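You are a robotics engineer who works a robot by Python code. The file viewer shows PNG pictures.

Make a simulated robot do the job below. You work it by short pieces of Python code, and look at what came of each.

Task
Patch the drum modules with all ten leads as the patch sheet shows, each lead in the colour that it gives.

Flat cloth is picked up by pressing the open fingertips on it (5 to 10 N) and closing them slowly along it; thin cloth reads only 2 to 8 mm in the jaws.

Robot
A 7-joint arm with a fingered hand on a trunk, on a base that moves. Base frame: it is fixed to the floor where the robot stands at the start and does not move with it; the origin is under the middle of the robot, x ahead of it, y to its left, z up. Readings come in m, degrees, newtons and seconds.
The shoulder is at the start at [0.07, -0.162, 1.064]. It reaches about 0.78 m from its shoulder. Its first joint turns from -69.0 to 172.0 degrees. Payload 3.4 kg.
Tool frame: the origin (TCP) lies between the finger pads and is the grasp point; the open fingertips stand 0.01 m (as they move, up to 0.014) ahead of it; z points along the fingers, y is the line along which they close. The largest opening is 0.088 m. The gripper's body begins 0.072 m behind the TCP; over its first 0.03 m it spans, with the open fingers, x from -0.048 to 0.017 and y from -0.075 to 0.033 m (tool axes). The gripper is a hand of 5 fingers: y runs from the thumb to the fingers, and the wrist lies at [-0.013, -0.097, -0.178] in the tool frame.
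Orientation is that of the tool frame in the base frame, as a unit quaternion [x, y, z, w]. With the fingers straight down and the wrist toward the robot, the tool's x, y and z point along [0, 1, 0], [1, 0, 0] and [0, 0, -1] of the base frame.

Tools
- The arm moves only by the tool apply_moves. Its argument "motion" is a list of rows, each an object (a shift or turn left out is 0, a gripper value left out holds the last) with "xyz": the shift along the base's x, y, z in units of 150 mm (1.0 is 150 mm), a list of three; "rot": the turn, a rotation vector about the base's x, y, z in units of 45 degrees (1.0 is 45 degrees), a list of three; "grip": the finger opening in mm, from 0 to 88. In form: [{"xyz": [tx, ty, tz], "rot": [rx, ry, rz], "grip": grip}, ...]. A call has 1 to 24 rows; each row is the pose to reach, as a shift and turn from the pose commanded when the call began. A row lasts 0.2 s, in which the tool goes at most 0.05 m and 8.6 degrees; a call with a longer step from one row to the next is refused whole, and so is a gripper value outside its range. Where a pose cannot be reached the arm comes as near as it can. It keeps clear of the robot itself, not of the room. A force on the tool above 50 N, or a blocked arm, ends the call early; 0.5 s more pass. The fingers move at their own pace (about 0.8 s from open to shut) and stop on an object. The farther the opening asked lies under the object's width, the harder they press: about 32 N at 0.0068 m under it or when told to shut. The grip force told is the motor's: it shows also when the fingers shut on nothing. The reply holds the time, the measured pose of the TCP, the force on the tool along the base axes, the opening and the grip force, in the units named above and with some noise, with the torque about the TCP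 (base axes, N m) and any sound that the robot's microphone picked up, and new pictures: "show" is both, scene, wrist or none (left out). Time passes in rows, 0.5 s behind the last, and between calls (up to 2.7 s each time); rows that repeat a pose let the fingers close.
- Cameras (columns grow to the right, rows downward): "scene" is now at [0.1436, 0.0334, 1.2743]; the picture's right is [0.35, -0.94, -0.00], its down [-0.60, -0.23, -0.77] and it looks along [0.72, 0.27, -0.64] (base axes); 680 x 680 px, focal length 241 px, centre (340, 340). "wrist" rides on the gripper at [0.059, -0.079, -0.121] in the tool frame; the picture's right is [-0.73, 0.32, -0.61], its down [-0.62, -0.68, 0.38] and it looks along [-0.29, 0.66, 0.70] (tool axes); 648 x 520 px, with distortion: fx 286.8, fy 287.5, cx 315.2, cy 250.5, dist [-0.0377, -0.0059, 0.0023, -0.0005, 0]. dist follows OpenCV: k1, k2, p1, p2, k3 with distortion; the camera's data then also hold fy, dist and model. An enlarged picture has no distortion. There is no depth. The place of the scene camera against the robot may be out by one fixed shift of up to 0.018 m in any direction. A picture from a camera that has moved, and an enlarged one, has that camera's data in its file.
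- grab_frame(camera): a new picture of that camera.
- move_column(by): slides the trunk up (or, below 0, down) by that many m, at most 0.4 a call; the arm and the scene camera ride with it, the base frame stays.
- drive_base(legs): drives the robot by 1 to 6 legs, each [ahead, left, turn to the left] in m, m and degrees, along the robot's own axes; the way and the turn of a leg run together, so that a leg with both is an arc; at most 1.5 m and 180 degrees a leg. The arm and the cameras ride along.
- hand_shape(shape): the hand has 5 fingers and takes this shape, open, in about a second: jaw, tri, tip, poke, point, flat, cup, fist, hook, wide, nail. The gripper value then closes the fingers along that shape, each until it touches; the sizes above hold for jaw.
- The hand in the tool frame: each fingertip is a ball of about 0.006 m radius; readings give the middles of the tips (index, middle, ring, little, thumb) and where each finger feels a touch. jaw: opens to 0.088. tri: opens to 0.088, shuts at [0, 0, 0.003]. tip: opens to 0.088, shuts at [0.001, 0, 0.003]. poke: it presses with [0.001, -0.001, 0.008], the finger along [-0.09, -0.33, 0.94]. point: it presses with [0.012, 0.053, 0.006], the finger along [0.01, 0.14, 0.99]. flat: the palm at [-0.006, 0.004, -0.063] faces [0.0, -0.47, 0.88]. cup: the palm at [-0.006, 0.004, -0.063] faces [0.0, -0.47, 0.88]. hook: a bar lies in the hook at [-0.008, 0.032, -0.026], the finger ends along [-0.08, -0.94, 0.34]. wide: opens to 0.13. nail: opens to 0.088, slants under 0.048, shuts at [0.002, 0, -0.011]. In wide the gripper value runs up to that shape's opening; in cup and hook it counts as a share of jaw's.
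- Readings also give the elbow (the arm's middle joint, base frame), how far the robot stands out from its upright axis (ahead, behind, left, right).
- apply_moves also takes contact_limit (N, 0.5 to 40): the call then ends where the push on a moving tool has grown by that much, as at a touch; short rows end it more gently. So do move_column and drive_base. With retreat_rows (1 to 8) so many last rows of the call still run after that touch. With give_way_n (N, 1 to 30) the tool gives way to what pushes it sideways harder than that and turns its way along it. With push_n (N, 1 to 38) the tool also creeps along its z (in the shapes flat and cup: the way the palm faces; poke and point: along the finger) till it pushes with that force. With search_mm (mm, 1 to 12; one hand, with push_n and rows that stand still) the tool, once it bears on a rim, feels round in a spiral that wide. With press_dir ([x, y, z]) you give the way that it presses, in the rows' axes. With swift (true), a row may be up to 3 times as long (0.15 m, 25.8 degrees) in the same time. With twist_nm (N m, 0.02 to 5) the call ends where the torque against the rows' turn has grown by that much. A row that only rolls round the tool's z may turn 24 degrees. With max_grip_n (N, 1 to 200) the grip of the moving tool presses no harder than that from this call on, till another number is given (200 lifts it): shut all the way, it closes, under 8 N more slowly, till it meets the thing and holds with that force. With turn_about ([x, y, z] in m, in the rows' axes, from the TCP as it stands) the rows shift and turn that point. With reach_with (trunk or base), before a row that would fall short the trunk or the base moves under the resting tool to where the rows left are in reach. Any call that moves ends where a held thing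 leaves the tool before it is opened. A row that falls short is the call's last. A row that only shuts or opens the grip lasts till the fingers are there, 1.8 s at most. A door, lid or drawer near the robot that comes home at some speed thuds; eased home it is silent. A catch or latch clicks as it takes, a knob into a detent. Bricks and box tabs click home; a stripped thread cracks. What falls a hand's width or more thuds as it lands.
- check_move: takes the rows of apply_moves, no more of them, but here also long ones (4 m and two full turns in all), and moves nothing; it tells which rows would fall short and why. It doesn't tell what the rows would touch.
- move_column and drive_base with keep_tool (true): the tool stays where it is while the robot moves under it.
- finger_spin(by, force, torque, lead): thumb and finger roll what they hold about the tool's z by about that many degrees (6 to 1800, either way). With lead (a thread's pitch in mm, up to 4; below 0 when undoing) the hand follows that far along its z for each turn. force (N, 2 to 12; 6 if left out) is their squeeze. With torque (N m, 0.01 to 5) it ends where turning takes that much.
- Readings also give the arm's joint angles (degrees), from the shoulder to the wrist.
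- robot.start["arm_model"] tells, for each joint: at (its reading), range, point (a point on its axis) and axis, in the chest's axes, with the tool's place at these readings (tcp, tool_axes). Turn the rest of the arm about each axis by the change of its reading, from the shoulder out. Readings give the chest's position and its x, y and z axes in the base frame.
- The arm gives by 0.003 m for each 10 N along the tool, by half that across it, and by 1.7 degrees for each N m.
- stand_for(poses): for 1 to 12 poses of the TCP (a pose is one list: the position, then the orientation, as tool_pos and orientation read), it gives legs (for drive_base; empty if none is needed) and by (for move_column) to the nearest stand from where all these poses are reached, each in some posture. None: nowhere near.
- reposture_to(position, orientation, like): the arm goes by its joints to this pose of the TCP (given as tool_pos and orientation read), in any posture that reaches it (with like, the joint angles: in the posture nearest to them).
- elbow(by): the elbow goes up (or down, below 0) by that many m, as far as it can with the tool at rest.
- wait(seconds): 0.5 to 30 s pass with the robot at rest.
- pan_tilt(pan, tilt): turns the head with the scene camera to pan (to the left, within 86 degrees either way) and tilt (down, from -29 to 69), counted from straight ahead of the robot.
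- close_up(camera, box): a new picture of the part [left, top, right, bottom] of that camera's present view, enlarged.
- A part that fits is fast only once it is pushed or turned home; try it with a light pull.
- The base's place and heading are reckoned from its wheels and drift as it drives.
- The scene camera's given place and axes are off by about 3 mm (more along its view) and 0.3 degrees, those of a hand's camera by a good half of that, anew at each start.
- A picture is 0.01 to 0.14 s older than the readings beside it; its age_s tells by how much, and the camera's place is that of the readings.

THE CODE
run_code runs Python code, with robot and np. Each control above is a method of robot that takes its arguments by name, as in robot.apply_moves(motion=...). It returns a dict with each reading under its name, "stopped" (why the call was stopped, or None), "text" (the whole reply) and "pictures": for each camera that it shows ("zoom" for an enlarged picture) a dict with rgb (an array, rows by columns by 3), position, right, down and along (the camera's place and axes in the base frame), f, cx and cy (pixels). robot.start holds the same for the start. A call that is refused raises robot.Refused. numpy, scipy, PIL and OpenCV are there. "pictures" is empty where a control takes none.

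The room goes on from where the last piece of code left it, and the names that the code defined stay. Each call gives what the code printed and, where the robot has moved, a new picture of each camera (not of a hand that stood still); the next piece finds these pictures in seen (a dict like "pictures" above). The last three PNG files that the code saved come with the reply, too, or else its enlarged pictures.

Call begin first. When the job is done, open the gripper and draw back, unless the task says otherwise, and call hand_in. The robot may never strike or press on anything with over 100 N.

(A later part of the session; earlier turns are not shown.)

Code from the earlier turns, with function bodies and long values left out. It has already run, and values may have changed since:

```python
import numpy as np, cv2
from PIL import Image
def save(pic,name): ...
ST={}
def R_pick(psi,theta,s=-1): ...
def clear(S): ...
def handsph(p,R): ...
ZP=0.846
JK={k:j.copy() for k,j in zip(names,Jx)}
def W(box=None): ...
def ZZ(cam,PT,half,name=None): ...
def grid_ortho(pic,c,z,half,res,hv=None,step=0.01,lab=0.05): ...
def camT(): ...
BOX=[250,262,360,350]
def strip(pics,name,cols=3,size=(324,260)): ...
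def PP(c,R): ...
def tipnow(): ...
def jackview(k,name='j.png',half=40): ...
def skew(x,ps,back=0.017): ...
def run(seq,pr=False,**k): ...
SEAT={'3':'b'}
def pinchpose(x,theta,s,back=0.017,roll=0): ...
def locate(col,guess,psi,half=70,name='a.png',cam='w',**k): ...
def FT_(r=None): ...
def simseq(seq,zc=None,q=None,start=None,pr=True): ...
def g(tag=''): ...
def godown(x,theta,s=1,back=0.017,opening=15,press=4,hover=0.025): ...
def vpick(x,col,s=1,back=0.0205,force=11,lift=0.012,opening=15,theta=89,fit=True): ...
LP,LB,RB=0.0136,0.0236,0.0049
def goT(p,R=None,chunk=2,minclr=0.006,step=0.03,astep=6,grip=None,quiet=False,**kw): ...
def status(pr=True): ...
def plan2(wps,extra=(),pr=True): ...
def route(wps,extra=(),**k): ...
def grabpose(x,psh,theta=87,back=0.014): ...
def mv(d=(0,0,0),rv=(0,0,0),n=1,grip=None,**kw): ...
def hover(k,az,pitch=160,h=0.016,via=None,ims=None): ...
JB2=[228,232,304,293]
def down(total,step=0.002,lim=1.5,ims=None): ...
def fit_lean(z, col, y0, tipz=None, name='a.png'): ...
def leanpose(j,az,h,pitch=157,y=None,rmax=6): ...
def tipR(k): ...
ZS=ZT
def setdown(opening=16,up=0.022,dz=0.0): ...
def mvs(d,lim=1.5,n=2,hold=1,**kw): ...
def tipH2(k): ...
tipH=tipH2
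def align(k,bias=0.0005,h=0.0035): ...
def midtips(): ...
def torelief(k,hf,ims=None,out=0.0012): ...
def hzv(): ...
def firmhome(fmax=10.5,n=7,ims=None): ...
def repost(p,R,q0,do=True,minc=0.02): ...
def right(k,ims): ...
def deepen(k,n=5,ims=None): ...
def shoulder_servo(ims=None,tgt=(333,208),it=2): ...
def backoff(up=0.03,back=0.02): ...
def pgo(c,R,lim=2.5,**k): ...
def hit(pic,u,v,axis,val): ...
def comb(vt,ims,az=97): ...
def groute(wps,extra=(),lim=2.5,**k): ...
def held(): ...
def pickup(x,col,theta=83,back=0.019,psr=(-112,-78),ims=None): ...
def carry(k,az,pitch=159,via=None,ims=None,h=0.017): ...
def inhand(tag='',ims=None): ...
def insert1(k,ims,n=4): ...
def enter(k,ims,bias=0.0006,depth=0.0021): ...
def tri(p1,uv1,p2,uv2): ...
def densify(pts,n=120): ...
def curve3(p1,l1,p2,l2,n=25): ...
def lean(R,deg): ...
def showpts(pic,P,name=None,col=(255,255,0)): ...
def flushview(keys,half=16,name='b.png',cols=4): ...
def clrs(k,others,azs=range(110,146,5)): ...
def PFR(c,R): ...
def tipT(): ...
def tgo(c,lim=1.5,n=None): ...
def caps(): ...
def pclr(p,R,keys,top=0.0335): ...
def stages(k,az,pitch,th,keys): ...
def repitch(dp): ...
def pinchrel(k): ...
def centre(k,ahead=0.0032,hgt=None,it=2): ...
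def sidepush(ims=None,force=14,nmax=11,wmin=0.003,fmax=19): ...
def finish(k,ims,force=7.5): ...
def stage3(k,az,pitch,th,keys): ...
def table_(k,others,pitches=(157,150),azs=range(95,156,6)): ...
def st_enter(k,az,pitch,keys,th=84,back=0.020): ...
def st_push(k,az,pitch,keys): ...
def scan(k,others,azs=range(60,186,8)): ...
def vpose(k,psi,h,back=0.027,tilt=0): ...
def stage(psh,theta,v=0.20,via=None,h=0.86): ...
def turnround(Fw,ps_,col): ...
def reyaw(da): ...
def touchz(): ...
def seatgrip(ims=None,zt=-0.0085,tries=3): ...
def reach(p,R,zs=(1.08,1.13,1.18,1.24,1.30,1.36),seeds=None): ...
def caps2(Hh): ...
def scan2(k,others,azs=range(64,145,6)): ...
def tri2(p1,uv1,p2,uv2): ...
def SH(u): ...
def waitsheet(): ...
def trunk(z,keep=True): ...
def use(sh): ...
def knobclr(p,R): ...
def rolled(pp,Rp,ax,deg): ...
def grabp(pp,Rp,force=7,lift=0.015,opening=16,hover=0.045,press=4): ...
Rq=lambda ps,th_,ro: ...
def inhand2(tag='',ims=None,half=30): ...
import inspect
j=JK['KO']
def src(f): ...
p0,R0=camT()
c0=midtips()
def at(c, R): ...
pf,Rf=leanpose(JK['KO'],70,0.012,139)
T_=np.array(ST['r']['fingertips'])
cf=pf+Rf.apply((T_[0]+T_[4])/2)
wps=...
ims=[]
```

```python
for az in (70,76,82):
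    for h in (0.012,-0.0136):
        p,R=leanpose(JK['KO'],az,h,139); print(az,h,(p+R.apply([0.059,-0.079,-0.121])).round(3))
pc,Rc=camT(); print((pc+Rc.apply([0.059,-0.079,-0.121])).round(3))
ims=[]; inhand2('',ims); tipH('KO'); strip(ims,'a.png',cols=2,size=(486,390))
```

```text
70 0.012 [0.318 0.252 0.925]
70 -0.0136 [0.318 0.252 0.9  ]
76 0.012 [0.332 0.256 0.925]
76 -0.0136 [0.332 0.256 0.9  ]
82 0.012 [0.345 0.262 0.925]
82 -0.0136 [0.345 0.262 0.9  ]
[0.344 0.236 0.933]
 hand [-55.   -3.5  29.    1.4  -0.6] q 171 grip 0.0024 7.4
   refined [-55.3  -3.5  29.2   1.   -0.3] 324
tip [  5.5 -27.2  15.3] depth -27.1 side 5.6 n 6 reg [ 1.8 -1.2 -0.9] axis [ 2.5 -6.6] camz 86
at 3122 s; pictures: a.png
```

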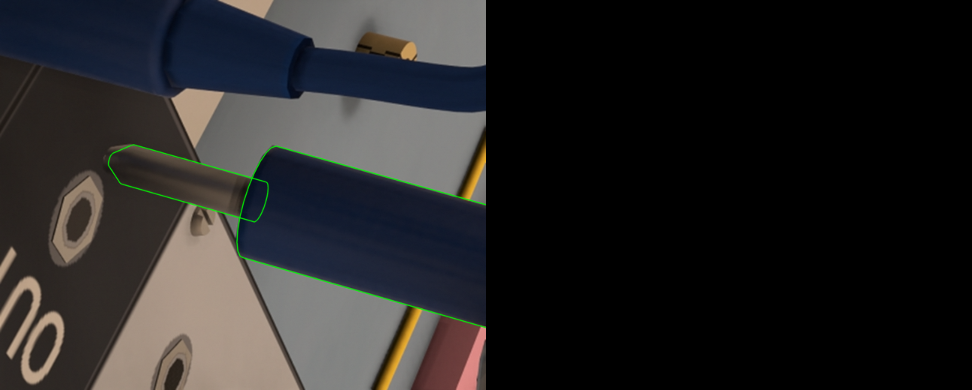

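```python
pf,Rf=leanpose(JK['KO'],72,0.010,139)
ims=[]
try:
    goT(pf+[-0.003,-0.012,0.004],Rf,quiet=True,contact_limit=2.5,step=0.012,astep=5); print(FT_().round(1),ST['r']['grip_width']); ims.append(W())
    goT(pf,Rf,quiet=True,contact_limit=2.5,step=0.012,astep=5); print(FT_().round(1),ST['r']['grip_width']); ims.append(W())
except RuntimeError as e: print(e)
status(); g('')
inhand2('',ims); tipH('KO'); ims.append(ZZ('h',[0.30,0.36,ZP+0.04],70)); strip(ims,'a.png',cols=2,size=(486,390))
```

```text
[-1.   0.1 -0.7] 0.0024
[ 0.7 -1.  -0.7] 0.0024
TCP [0.285 0.401 0.893] zc 1.22 J [ -5.  16.  44. 108.  36. -57. -79.] arm {} hand {}
 w 2.4 N 7.3 Fz -0.7 tips [  3.4   5.7 -11.5] [  1.7  -7.5 -11.8] t [  4.1   3.4 -11.3] [  3.6  -3.8 -11.7]
 hand [-53.9  -3.7  29.1   1.5  -0.5] q 171 grip 0.0024 7.3
   refined [-53.3  -3.2  29.2   1.4  -0.5] 332
tip [-0.  -0.8 10.3] depth -0.8 side 0.2 n 5 reg [ 1.6 -1.8 -0.7] axis [-2.1 -3.9] camz 76
at 3124 s; pictures: scene, wrist, a.png
```

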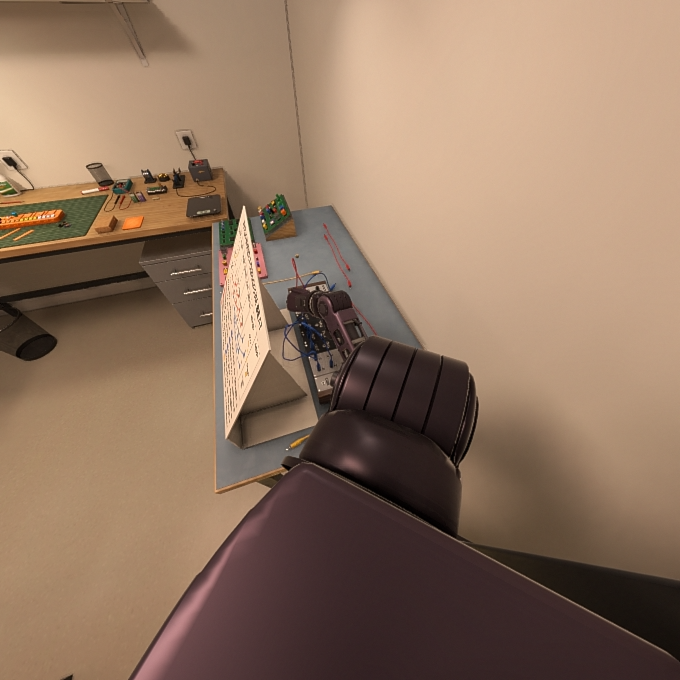

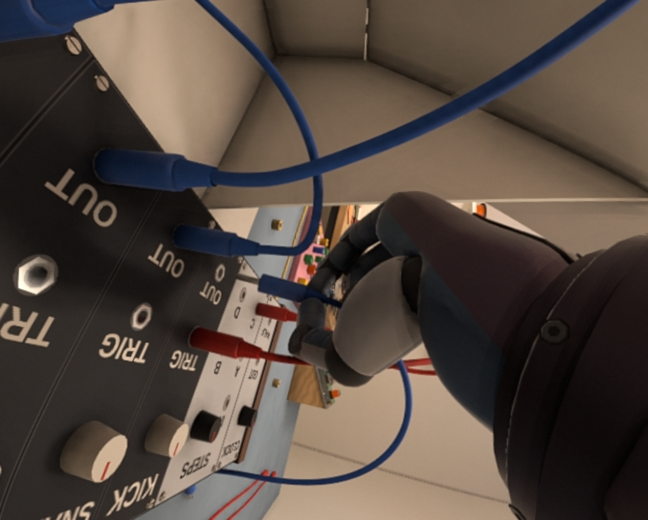

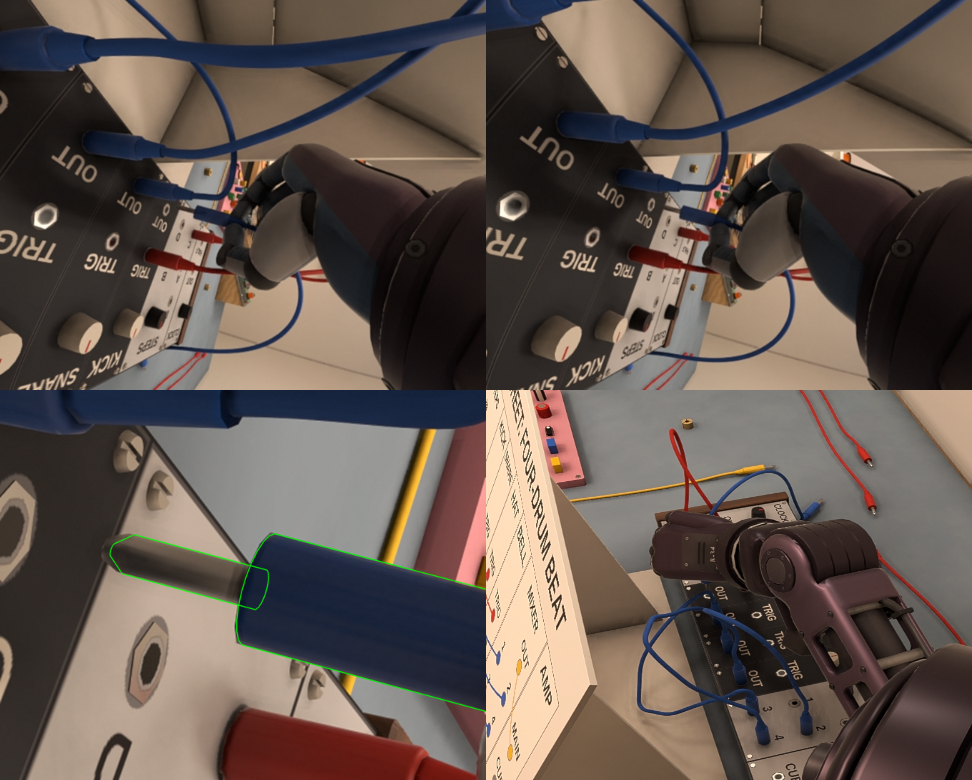

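```python
k='KO'
e,dv,side,ax=tipH(k); r=mvs(-e+[0,0,0.0035]+dv*0.0003,lim=2); print(FT_().round(1),r['stopped'])
ims=[]; inhand2('',ims); e,dv,side,ax=tipH(k); z=jackview(k); g('')
```

```text
tip [-0.  -0.8 10.3] depth -0.8 side 0.2 n 5 reg [ 1.7 -1.8 -0.7] axis [-2.1 -3.9] camz 76
[-0.5 -0.7 -0.4] None
 hand [-53.6  -3.8  29.1   1.4  -0.5] q 174 grip 0.0024 7.8
   refined [-52.6  -3.1  29.1   1.6  -0.6] 338
tip [0.  0.8 3.3] depth 0.8 side -0.3 n 5 reg [ 1.7 -1.4 -1. ] axis [-1.9 -3.2] camz 69
 w 2.4 N 7.8 Fz -0.4 tips [  3.4   5.7 -11.5] [  1.7  -7.5 -11.8] t [  3.8   3.1 -11.2] [  3.   -4.4 -12. ]
at 3125 s; pictures: scene, wrist, j.png
```

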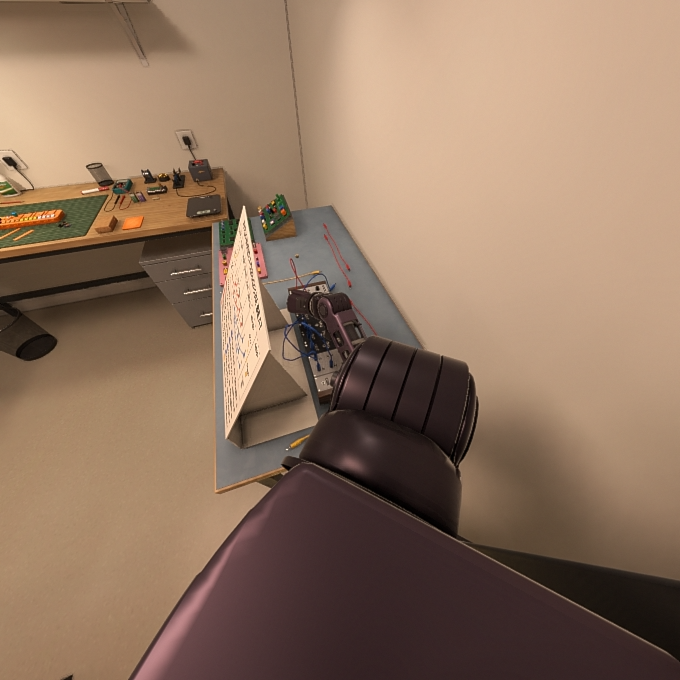

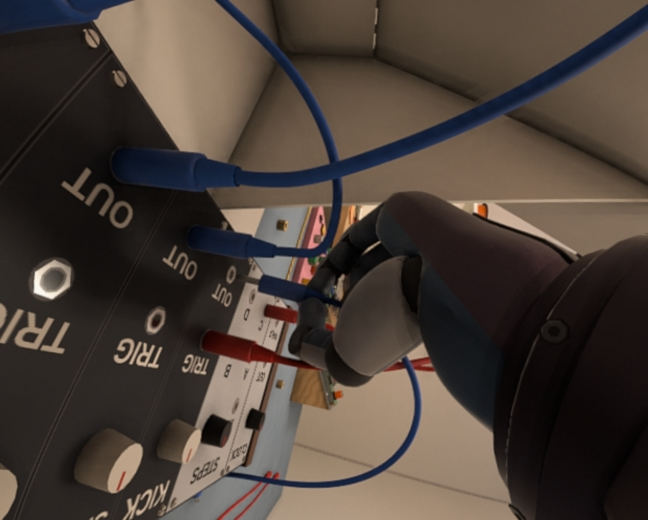

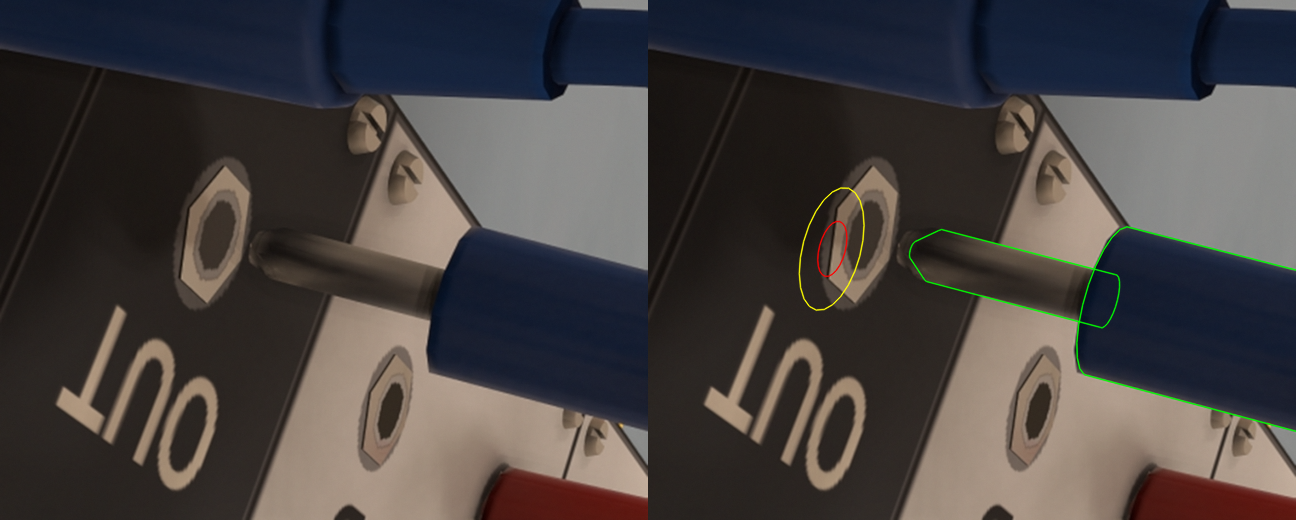

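```python
ims=[]; y0=ST['y'].copy()
e,dv,side,ax=tipH(k); d=-e+dv*0.0004; d[2]=0
if np.linalg.norm(d)>0.0005: mvs(d)
e,dv,side,ax=tipH(k); ims.append(W(JB2))
r,d=down(e[2]+0.002,step=0.0013,lim=1.2,ims=ims); inhand2('',ims); print(tipR(k)*1000); g('')
strip(ims,'a.png',cols=3)
```

```text
tip [0.  0.8 3.3] depth 0.8 side -0.3 n 5 reg [ 1.7 -1.4 -1. ] axis [-1.9 -3.2] camz 69
tip [0.  0.8 3.3] depth 0.8 side -0.3 n 5 reg [ 1.7 -1.4 -1. ] axis [-1.9 -3.2] camz 69
1.3 [0.7, 0.4, 0.3] None 0.0024 | 2.6 [0.2, -0.6, 0.3] None 0.0024 | 3.9 [0.1, 0.1, 0.2] None 0.0024 | 5.2 [-0.6, -0.1, 0.3] None 0.0024 | 6.5 [-0.7, -0.7, -0.1] None 0.0024 | 
 hand [-52.5  -2.1  29.    1.3  -0.4] q 174 grip 0.0024 7.4
   refined [-52.6  -2.2  29.    1.3  -0.4] 337
[ 0.9446  0.959  -4.2228]
 w 2.4 N 7.4 Fz -0.1 tips [  3.4   5.7 -11.5] [  1.4  -7.9 -11.9] t [  3.8   3.2 -11.4] [  3.2  -4.  -10.8]
at 3130 s; pictures: scene, wrist, a.png
```

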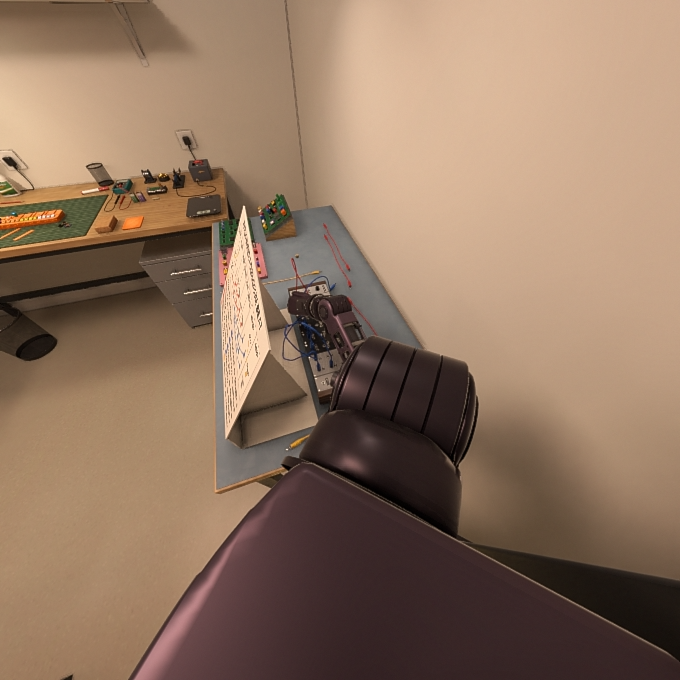

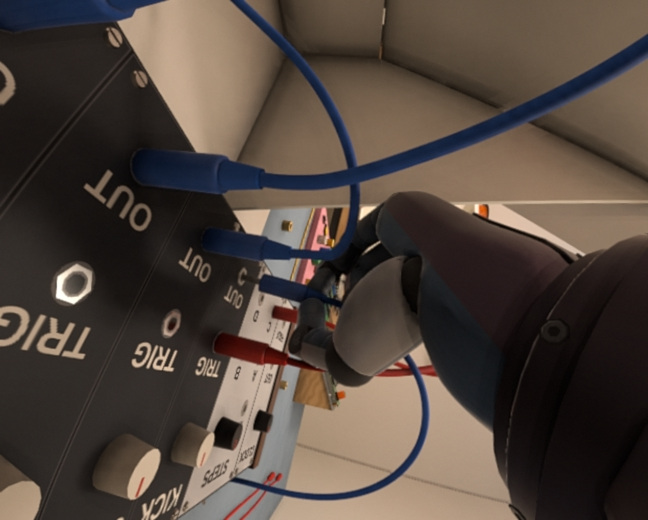

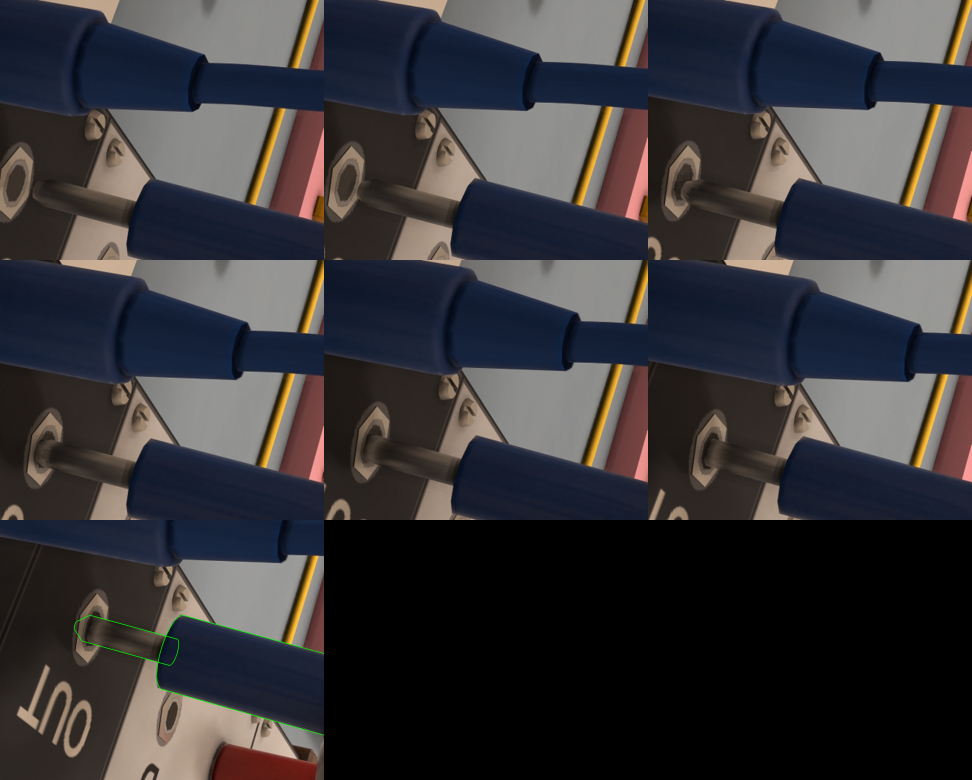

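```python
ims=[]
tp,aw=tipnow(); dxy=np.r_[aw[:2]*(ST['y'][2]+LP),0]; print((dxy*1000).round(1))
r=mv(dxy+[0,0,-0.0005],n=3); print(FT_().round(1)); ims.append(W(BOX))
ok=finish(k,ims,force=8); g(''); ims.append(W()); strip(ims,'a.png',cols=2,size=(486,390))
```

```text
[-2.1 -2.1  0. ]
[0.1 0.4 1.3]
shut w 2.0 N 4.8 Fz 1.2 tips [ 3.6  6.  -9.5] [  1.4  -7.9 -11.9] t [  4.4   2.5 -11.4] [  3.7  -3.1 -10.4]
firm w 2.0 N 8.1 Fz 2.5 tips [ 3.6  6.  -9.5] [  1.4  -7.9 -11.9] t [ 5.2  2.2 -9.8] [  3.5  -4.3 -10.4]
0 [-1.3  0.9  2.1] 0.002 7.8 [] | 1 [-0.3  1.   3.7] 0.002 7.5 [] | 2 [-0.9  0.3  2.5] 0.002 8.0 [] | 3 [-0.7  1.5  4.1] 0.0021 8.0 [] | 4 [-0.3  1.1  5.5] 0.002 7.8 [] | 5 [-1.4  0.9  6. ] 0.0024 8.1 [] | 6 [-2.3  1.3  8.4] 0.0025 7.8 [] | 7 [-1.4  1.   9.6] 0.003 7.8 [] | 8 [-1.5  1.   6.8] 0.003 7.8 ['heard: snap'] | 
snap True
[-0.5  2.   6.7] 0.003 [] | [-0.7  1.9  8.4] 0.003 [] | [-0.   2.6 10.2] 0.003 [] | unloaded [-0.6, 1.5, 1.4]
 w 1.9 N 8.3 Fz 1.4 tips [  4.5   5.7 -10.9] [  1.4  -7.9 -11.9] t [  6.5   2.5 -11.1] [  2.7  -4.1 -13. ]
at 3142 s; pictures: scene, wrist, a.png
```

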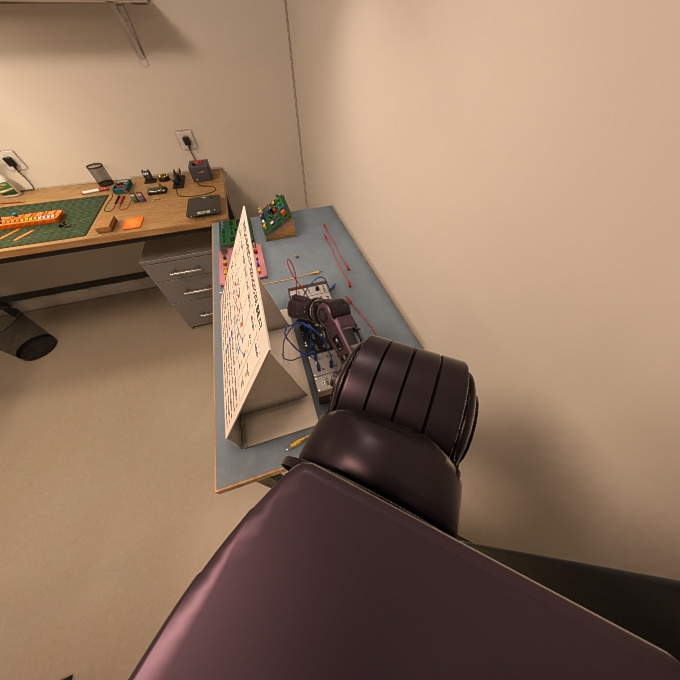

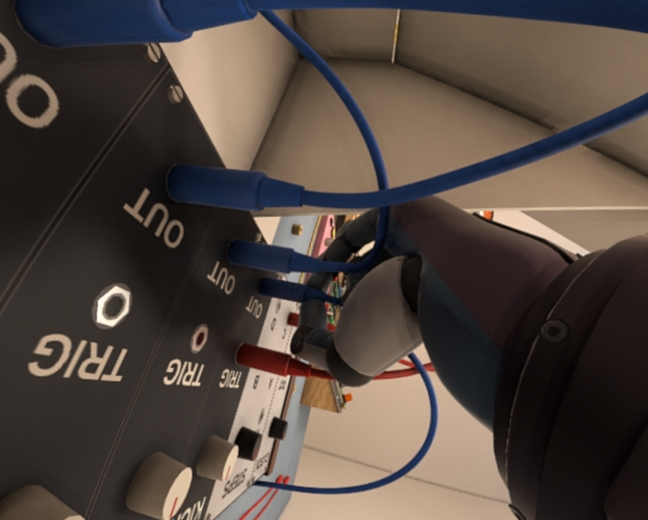

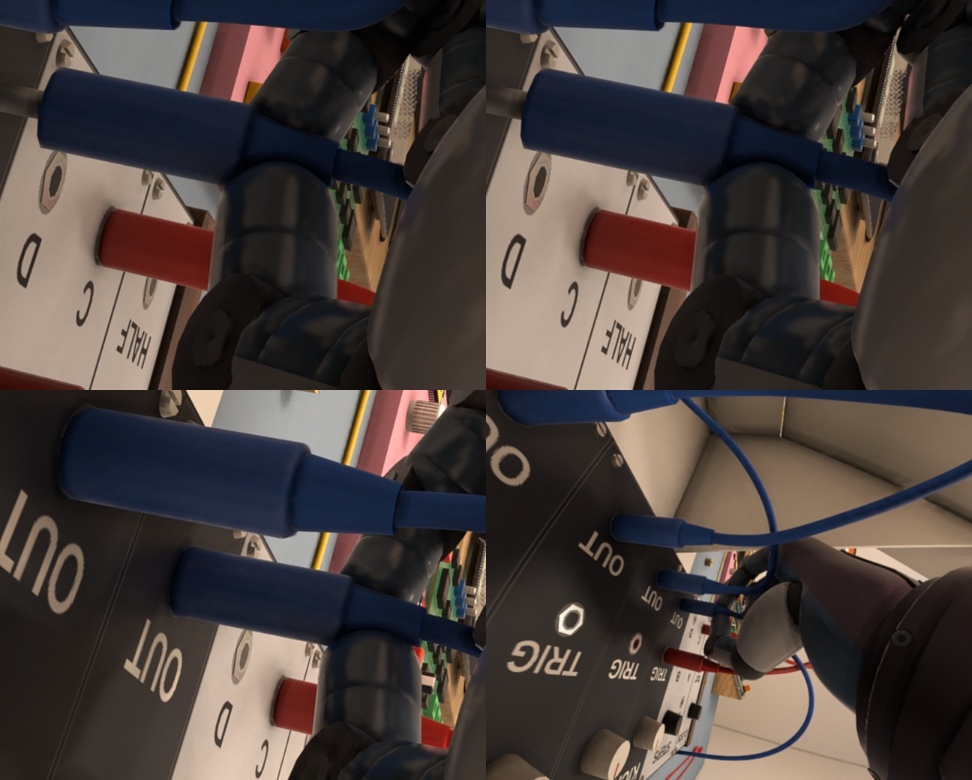

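```python
ims=[]
r=mv(grip=11,n=3); r=mvs([0,0,0.010],lim=2); print(FT_().round(1),r['stopped']); r=mv(grip=15,n=2)
r=mvs(-hzv()*0.014+[0.002,0,0.008],lim=2,n=3); print(FT_().round(1),r['stopped']); ims.append(W())
r=mvs(-hzv()*0.012+[0.006,0,0.012],lim=2,n=3); print(FT_().round(1),r['stopped']); ims.append(W())
ims.append(ZZ('h',[0.30,0.38,ZP+0.04],70)); strip(ims,'a.png',cols=2,size=(486,390)); status()
```

```text
[0.2 0.3 1. ] None
[-0.  -0.2  0.6] None
[ 0.4 -0.5  0. ] None
TCP [0.285 0.374 0.9  ] zc 1.22 J [ -7.  13.  45. 115.  34. -59. -78.] arm {} hand {}
at 3147 s; pictures: scene, wrist, a.png
```

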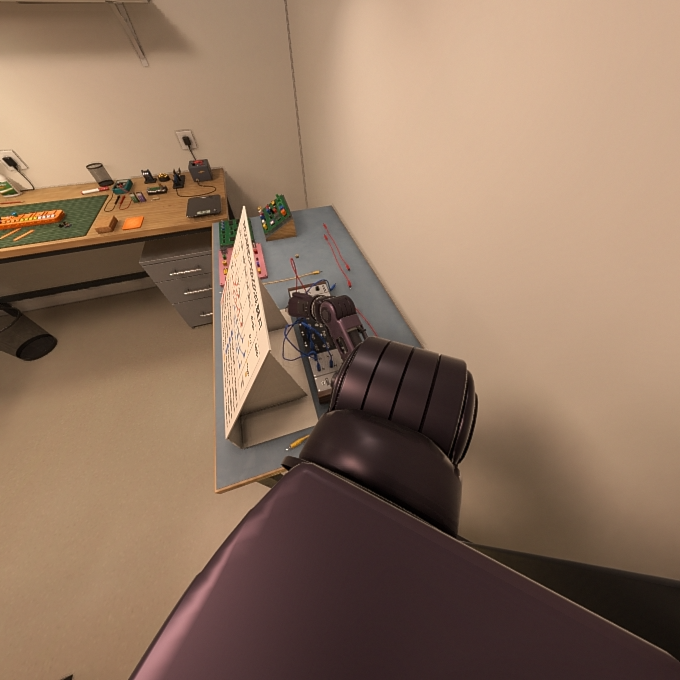

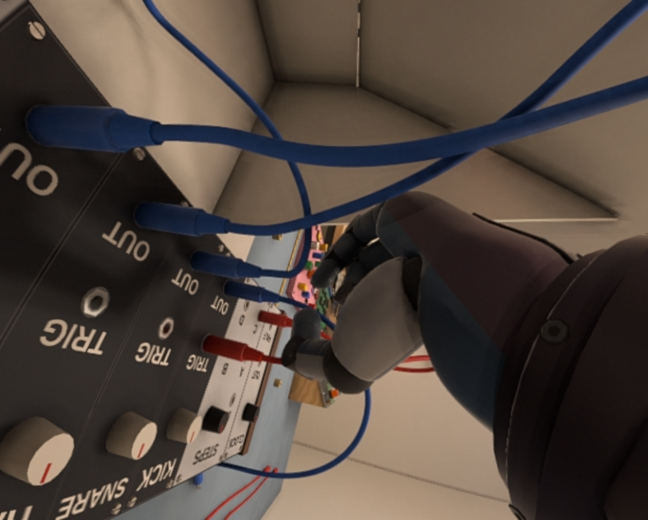

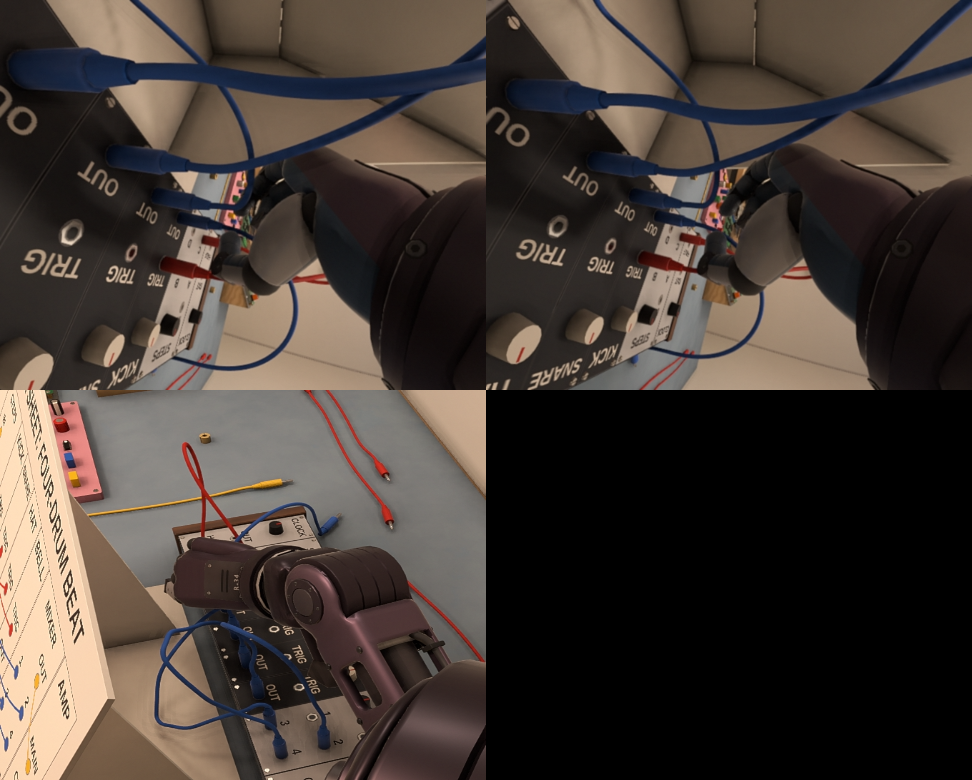

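```python
ok=pgo([0.312,0.345,0.925],R_pick(92-180,138,1)); print(ok,FT_().round(1))
ok=pgo([0.375,0.32,0.945],R_pick(108-180,135,1)); print(ok,FT_().round(1))
status(); w=W(); save(w,'w.png'); h=ZZ('h',[0.36,0.44,ZP],80); save(h,'h.png')
```

```text
True [-0.5  0.2 -0.5]
True [ 0.6 -0.1 -0.4]
TCP [0.37  0.329 0.939] zc 1.22 J [ -25.   32.   63.  104.   87.  -81. -112.] arm {'wall': 0.043} hand {}
at 3155 s; pictures: scene, wrist, w.png, h.png
```

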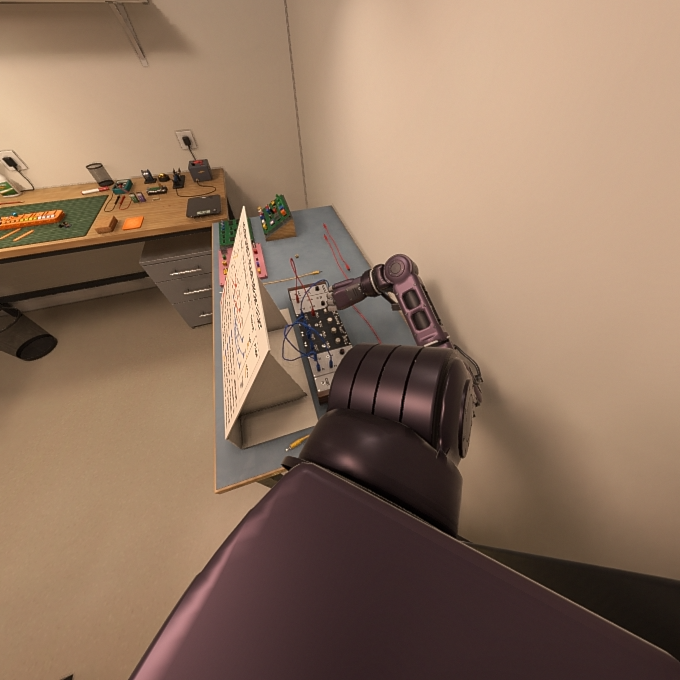

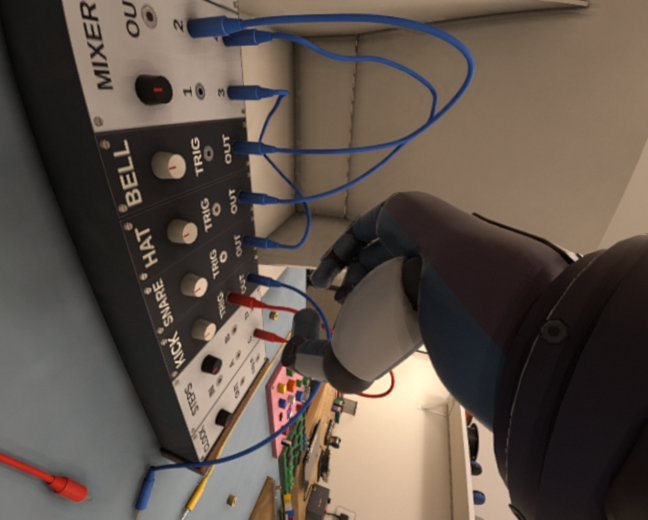

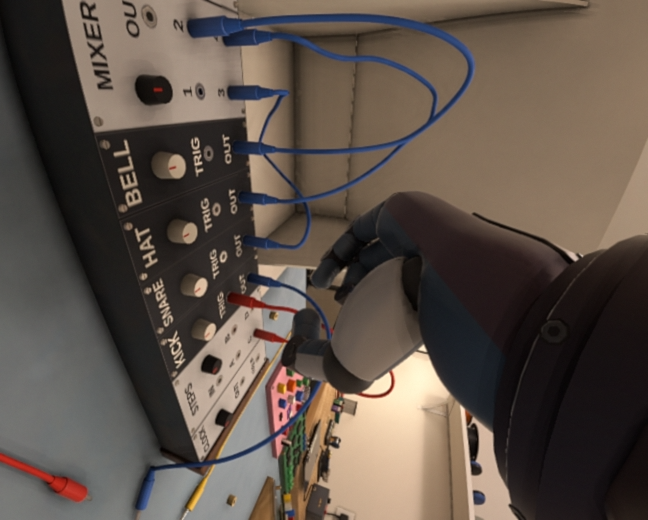

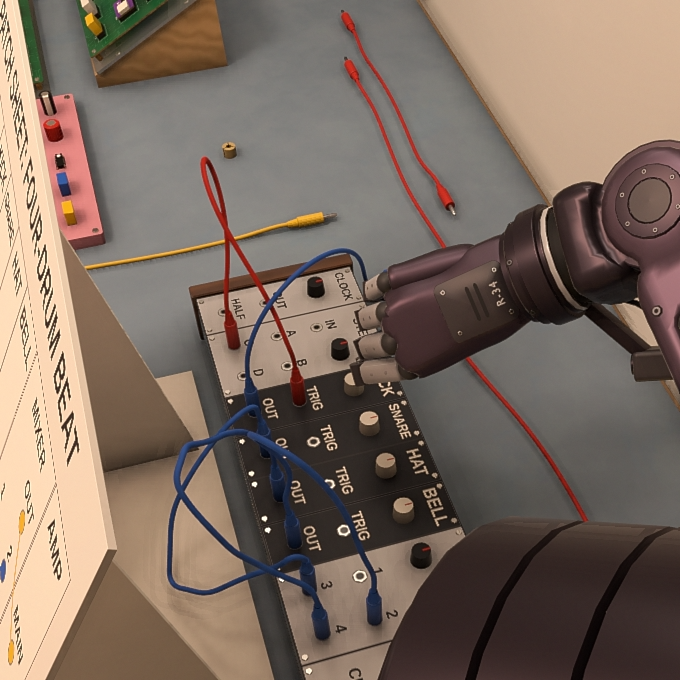

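```python
print(SEAT)
scan2('1',[]); scan2('BT',['1','HT','ST']); scan2('1',['BT','HT','ST'])
route([PP([0.44,0.44,0.925],R_pick(105-180,120,1))],step=0.025)
w=W(); save(w,'w.png'); Image.fromarray(grid_ortho(w,[0.44,0.50],ZS+RB,0.08,0.0003)).save('o.png')
```

```text
{'3': 'b', 'SO': 'b', 'KT': 'r', 'C': 'r', 'HO': 'b', '4': 'b', 'BO': 'b', '2': 'b', 'KO': 'b'}
1 []
  e20 157 64:3=-10 70:3=-8 76:3=-7 82:3=-6 88:3=-5 94:4=-6 100:4=-7 106:4=-7 112:4=-3 118:4=-2 124:4=0 130:2=3 136:2=-0 142:2=-4
  e28 157 64:3=-3 70:3=-2 76:3=-1 82:3=0 88:3=1 94:3=1 100:4=0 106:4=0 112:4=2 118:4=5 124:4=5 130:2=6 136:2=3 142:2=0
  push150 64:3=-9 70:3=-8 76:3=-5 82:3=-2 88:4=-4 94:4=-6 100:4=-7 106:4=-7 112:4=-4 118:4=-0 124:4=4 130:2=3 136:2=0 142:2=-3
  push135 64:3=-7 70:3=-9 76:3=-6 82:3=-3 88:3=-0 94:4=2 100:4=-1 106:4=-2 112:4=-2 118:4=0 124:4=3 130:2=6 136:2=2 142:2=-1
BT ['1', 'HT', 'ST']
  e20 157 64:BO=-10 70:BO=-8 76:BO=-7 82:BO=-6 88:BO=-5 94:3=-5 100:3=-5 106:3=-5 112:3=-4 118:3=0 124:3=2 130:1=2 136:1=-1 142:1=-5
  e28 157 64:BO=-3 70:BO=-2 76:BO=-1 82:BO=0 88:BO=1 94:BO=1 100:BO=2 106:3=1 112:3=2 118:3=4 124:3=7 130:1=6 136:1=3 142:1=0
  push150 64:BO=-9 70:BO=-8 76:BO=-5 82:BO=-2 88:3=-2 94:3=-4 100:3=-5 106:3=-5 112:3=-4 118:3=-1 124:3=4 130:1=1 136:1=-1 142:1=-5
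  push135 64:BO=-7 70:BO=-9 76:BO=-6 82:BO=-3 88:BO=-0 94:BO=2 100:3=2 106:3=0 112:3=-1 118:3=1 124:3=3 130:1=6 136:1=2 142:1=-1
1 ['BT', 'HT', 'ST']
  e20 157 64:3=-10 70:3=-8 76:3=-7 82:3=-6 88:3=-5 94:4=-6 100:4=-7 106:4=-7 112:4=-3 118:4=-2 124:4=0 130:2=3 136:2=-0 142:2=-4
  e28 157 64:3=-3 70:3=-2 76:3=-1 82:3=0 88:3=1 94:3=1 100:4=0 106:4=0 112:4=2 118:4=5 124:4=5 130:2=6 136:2=3 142:2=0
  push150 64:3=-9 70:3=-8 76:3=-5 82:3=-2 88:4=-4 94:4=-6 100:4=-7 106:4=-7 112:4=-4 118:4=-0 124:4=4 130:2=3 136:2=0 142:2=-3
  push135 64:3=-7 70:3=-9 76:3=-6 82:3=-3 88:3=-0 94:4=2 100:4=-1 106:4=-2 112:4=-2 118:4=0 124:4=3 130:2=6 136:2=2 142:2=-1
plan2 ['.'] margin 0.031 t 0.7
TCP [0.437 0.447 0.916] zc 1.22 J [ -12.   65.   35.   47.  103.  -79. -126.] arm {'wall': 0.028} hand {'wall': 0.019}
at 3170 s; pictures: scene, wrist, w.png, o.png
```

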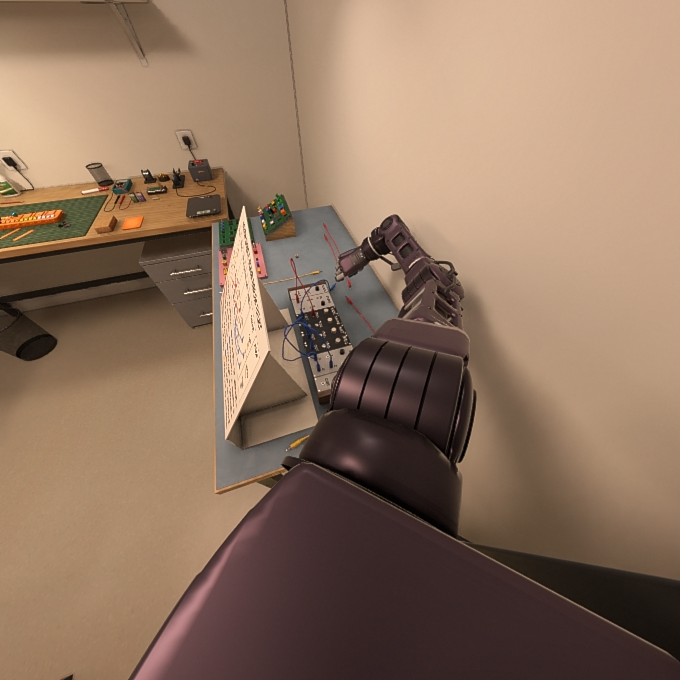

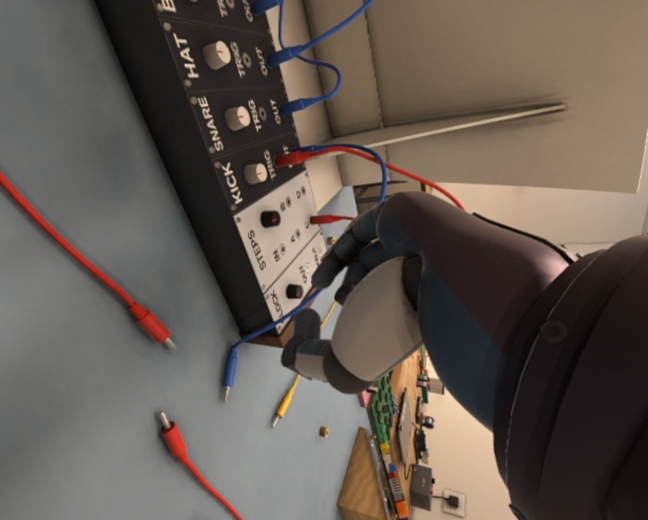

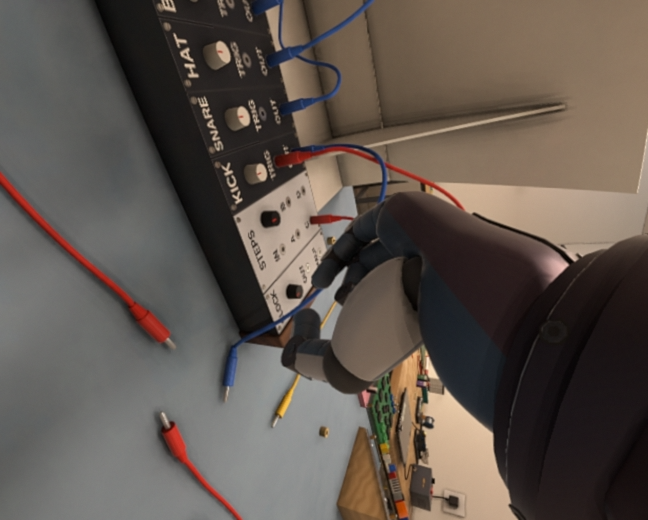

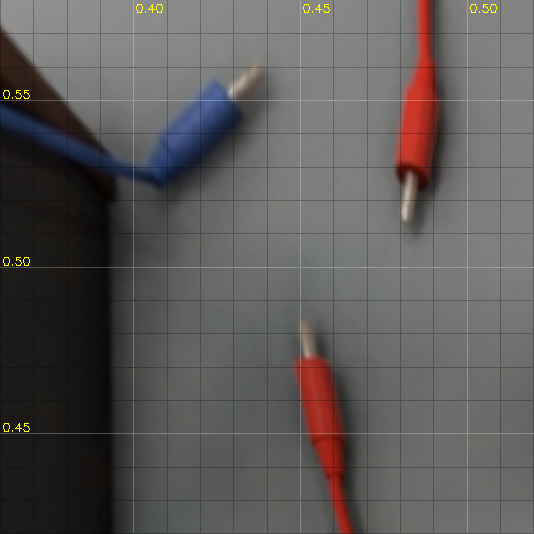

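```python
x,qv=locate('b',[0.428,0.55],45,half=45)
for psh in (-150,-135,-120,45):
    for th_ in (75,85,95,105):
        pp,Rp=grabpose(x,psh,th_,back=0.012); cl=clear(handsph(pp,Rp))
        print(psh,th_,{k:round(v,3) for k,v in cl.items() if v<0.03},reach(pp,Rp,zs=(1.08,1.13,1.18,1.22)))
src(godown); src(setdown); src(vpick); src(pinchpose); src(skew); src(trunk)
```

```text
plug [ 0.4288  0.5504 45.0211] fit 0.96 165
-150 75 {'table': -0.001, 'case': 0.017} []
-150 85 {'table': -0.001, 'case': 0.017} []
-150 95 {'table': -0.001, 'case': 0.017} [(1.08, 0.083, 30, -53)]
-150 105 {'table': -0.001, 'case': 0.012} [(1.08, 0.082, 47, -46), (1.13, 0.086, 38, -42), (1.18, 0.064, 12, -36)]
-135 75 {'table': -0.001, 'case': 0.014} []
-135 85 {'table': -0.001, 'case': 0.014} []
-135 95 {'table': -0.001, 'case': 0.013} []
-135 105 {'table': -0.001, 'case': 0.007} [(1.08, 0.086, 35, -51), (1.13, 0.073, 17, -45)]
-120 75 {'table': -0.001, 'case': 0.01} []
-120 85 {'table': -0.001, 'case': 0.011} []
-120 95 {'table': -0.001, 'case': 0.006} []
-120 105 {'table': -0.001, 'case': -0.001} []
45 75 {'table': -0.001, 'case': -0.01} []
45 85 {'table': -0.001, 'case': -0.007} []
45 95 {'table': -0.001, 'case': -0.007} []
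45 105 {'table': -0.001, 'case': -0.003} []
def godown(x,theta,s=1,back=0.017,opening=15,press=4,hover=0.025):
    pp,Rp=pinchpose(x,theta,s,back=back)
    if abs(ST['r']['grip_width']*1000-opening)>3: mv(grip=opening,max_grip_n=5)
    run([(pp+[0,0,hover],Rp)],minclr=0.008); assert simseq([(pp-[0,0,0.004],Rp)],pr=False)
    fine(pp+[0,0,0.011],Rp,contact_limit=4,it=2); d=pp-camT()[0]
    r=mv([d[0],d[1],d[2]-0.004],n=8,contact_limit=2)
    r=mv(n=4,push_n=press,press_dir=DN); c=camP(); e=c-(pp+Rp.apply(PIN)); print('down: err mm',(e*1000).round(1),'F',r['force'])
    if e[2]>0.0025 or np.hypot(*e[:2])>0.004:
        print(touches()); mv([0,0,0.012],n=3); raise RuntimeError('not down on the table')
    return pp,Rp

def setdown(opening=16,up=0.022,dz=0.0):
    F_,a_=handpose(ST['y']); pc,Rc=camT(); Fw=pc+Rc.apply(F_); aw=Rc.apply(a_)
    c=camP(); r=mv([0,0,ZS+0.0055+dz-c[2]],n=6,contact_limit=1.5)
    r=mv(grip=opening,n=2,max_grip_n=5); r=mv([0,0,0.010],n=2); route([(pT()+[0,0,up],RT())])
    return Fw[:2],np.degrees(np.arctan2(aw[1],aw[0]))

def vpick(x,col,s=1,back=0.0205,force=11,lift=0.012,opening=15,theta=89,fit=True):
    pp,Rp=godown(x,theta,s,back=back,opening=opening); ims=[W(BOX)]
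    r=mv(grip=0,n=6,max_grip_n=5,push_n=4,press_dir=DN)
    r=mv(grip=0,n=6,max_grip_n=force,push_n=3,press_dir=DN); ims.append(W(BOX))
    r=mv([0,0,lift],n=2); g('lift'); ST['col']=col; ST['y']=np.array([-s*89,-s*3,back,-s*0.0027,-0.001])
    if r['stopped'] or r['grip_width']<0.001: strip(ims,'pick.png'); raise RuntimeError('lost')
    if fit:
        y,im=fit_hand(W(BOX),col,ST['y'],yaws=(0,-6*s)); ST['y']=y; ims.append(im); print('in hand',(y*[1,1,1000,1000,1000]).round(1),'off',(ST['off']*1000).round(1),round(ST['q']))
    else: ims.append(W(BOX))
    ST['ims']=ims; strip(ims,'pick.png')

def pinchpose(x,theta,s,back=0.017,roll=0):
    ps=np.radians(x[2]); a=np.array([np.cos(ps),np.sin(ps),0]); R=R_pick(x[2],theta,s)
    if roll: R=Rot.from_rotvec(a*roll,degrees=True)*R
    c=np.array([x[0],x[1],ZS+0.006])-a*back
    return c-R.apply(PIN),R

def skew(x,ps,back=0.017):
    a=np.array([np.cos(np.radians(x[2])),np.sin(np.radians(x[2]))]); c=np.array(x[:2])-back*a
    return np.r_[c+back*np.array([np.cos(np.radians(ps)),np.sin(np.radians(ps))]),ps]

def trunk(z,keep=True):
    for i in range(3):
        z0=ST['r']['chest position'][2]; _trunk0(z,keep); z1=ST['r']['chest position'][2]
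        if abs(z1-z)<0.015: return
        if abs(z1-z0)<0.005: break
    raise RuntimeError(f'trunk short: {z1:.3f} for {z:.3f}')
at 3170 s; pictures: a.png
```

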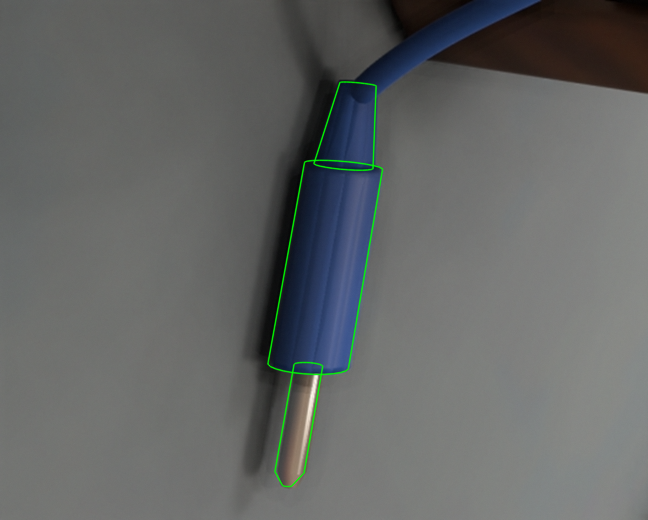

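```python
pp,Rp=grabpose(x,-141,103,back=0.013); print(reach(pp,Rp,zs=(1.08,1.10,1.13,1.16)),clear(handsph(pp,Rp)))
wps=[PP([0.43,0.49,0.90],R_pick(-110,112,1)),(pp+[0,0,0.045],Rp)]
seq=plan2(wps,extra=[(pp-[0,0,0.004],Rp)])
print(seq is not None and simseq(seq+[(pp,Rp)],pr=True))
```

```text
[(1.08, 0.087, 38, -49), (1.1, 0.086, 34, -44), (1.13, 0.08, 25, -42)] {'wall': 0.108, 'table': -0.001, 'case': 0.01, 'sheet': 0.176, 'lamp': 0.673}
plan2 ['.', ('z', 1.08), '.'] margin 0.03 t 7.4
[0.432 0.496 0.891] [  7.  56.  36.  47.  70. -67. -90.] err 0.0000 arm {'wall': 0.03} hand {'wall': 0.021}
z 1.08 [  4.  67.  41.  60.  72. -80. -74.] err 0.0000 {}
[0.423 0.544 0.841] [ 28.  66.  14.  44.  58. -65. -45.] err 0.0000 arm {} hand {'case': 0.014}
[0.423 0.544 0.796] [ 28.  63.  14.  39.  58. -60. -50.] err 0.0000 arm {} hand {'table': -0.001, 'case': 0.01}
True
at 3170 s; pictures: none, as the robot has not moved
```

```python
run(seq,step=0.02); x,qv=locate('b',x[:2],x[2],half=45); w=W(); save(w,'w.png'); print(FT_().round(1))
```

```text
TCP [0.421 0.544 0.841] zc 1.08 J [ 27.  66.  16.  46.  57. -66. -45.] arm {} hand {'case': 0.013}
plug [ 0.4294  0.5505 45.1361] fit 0.94 139
[-0.5  0.4 -0.4]
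at 3186 s; pictures: scene, wrist, a.png, w.png
```

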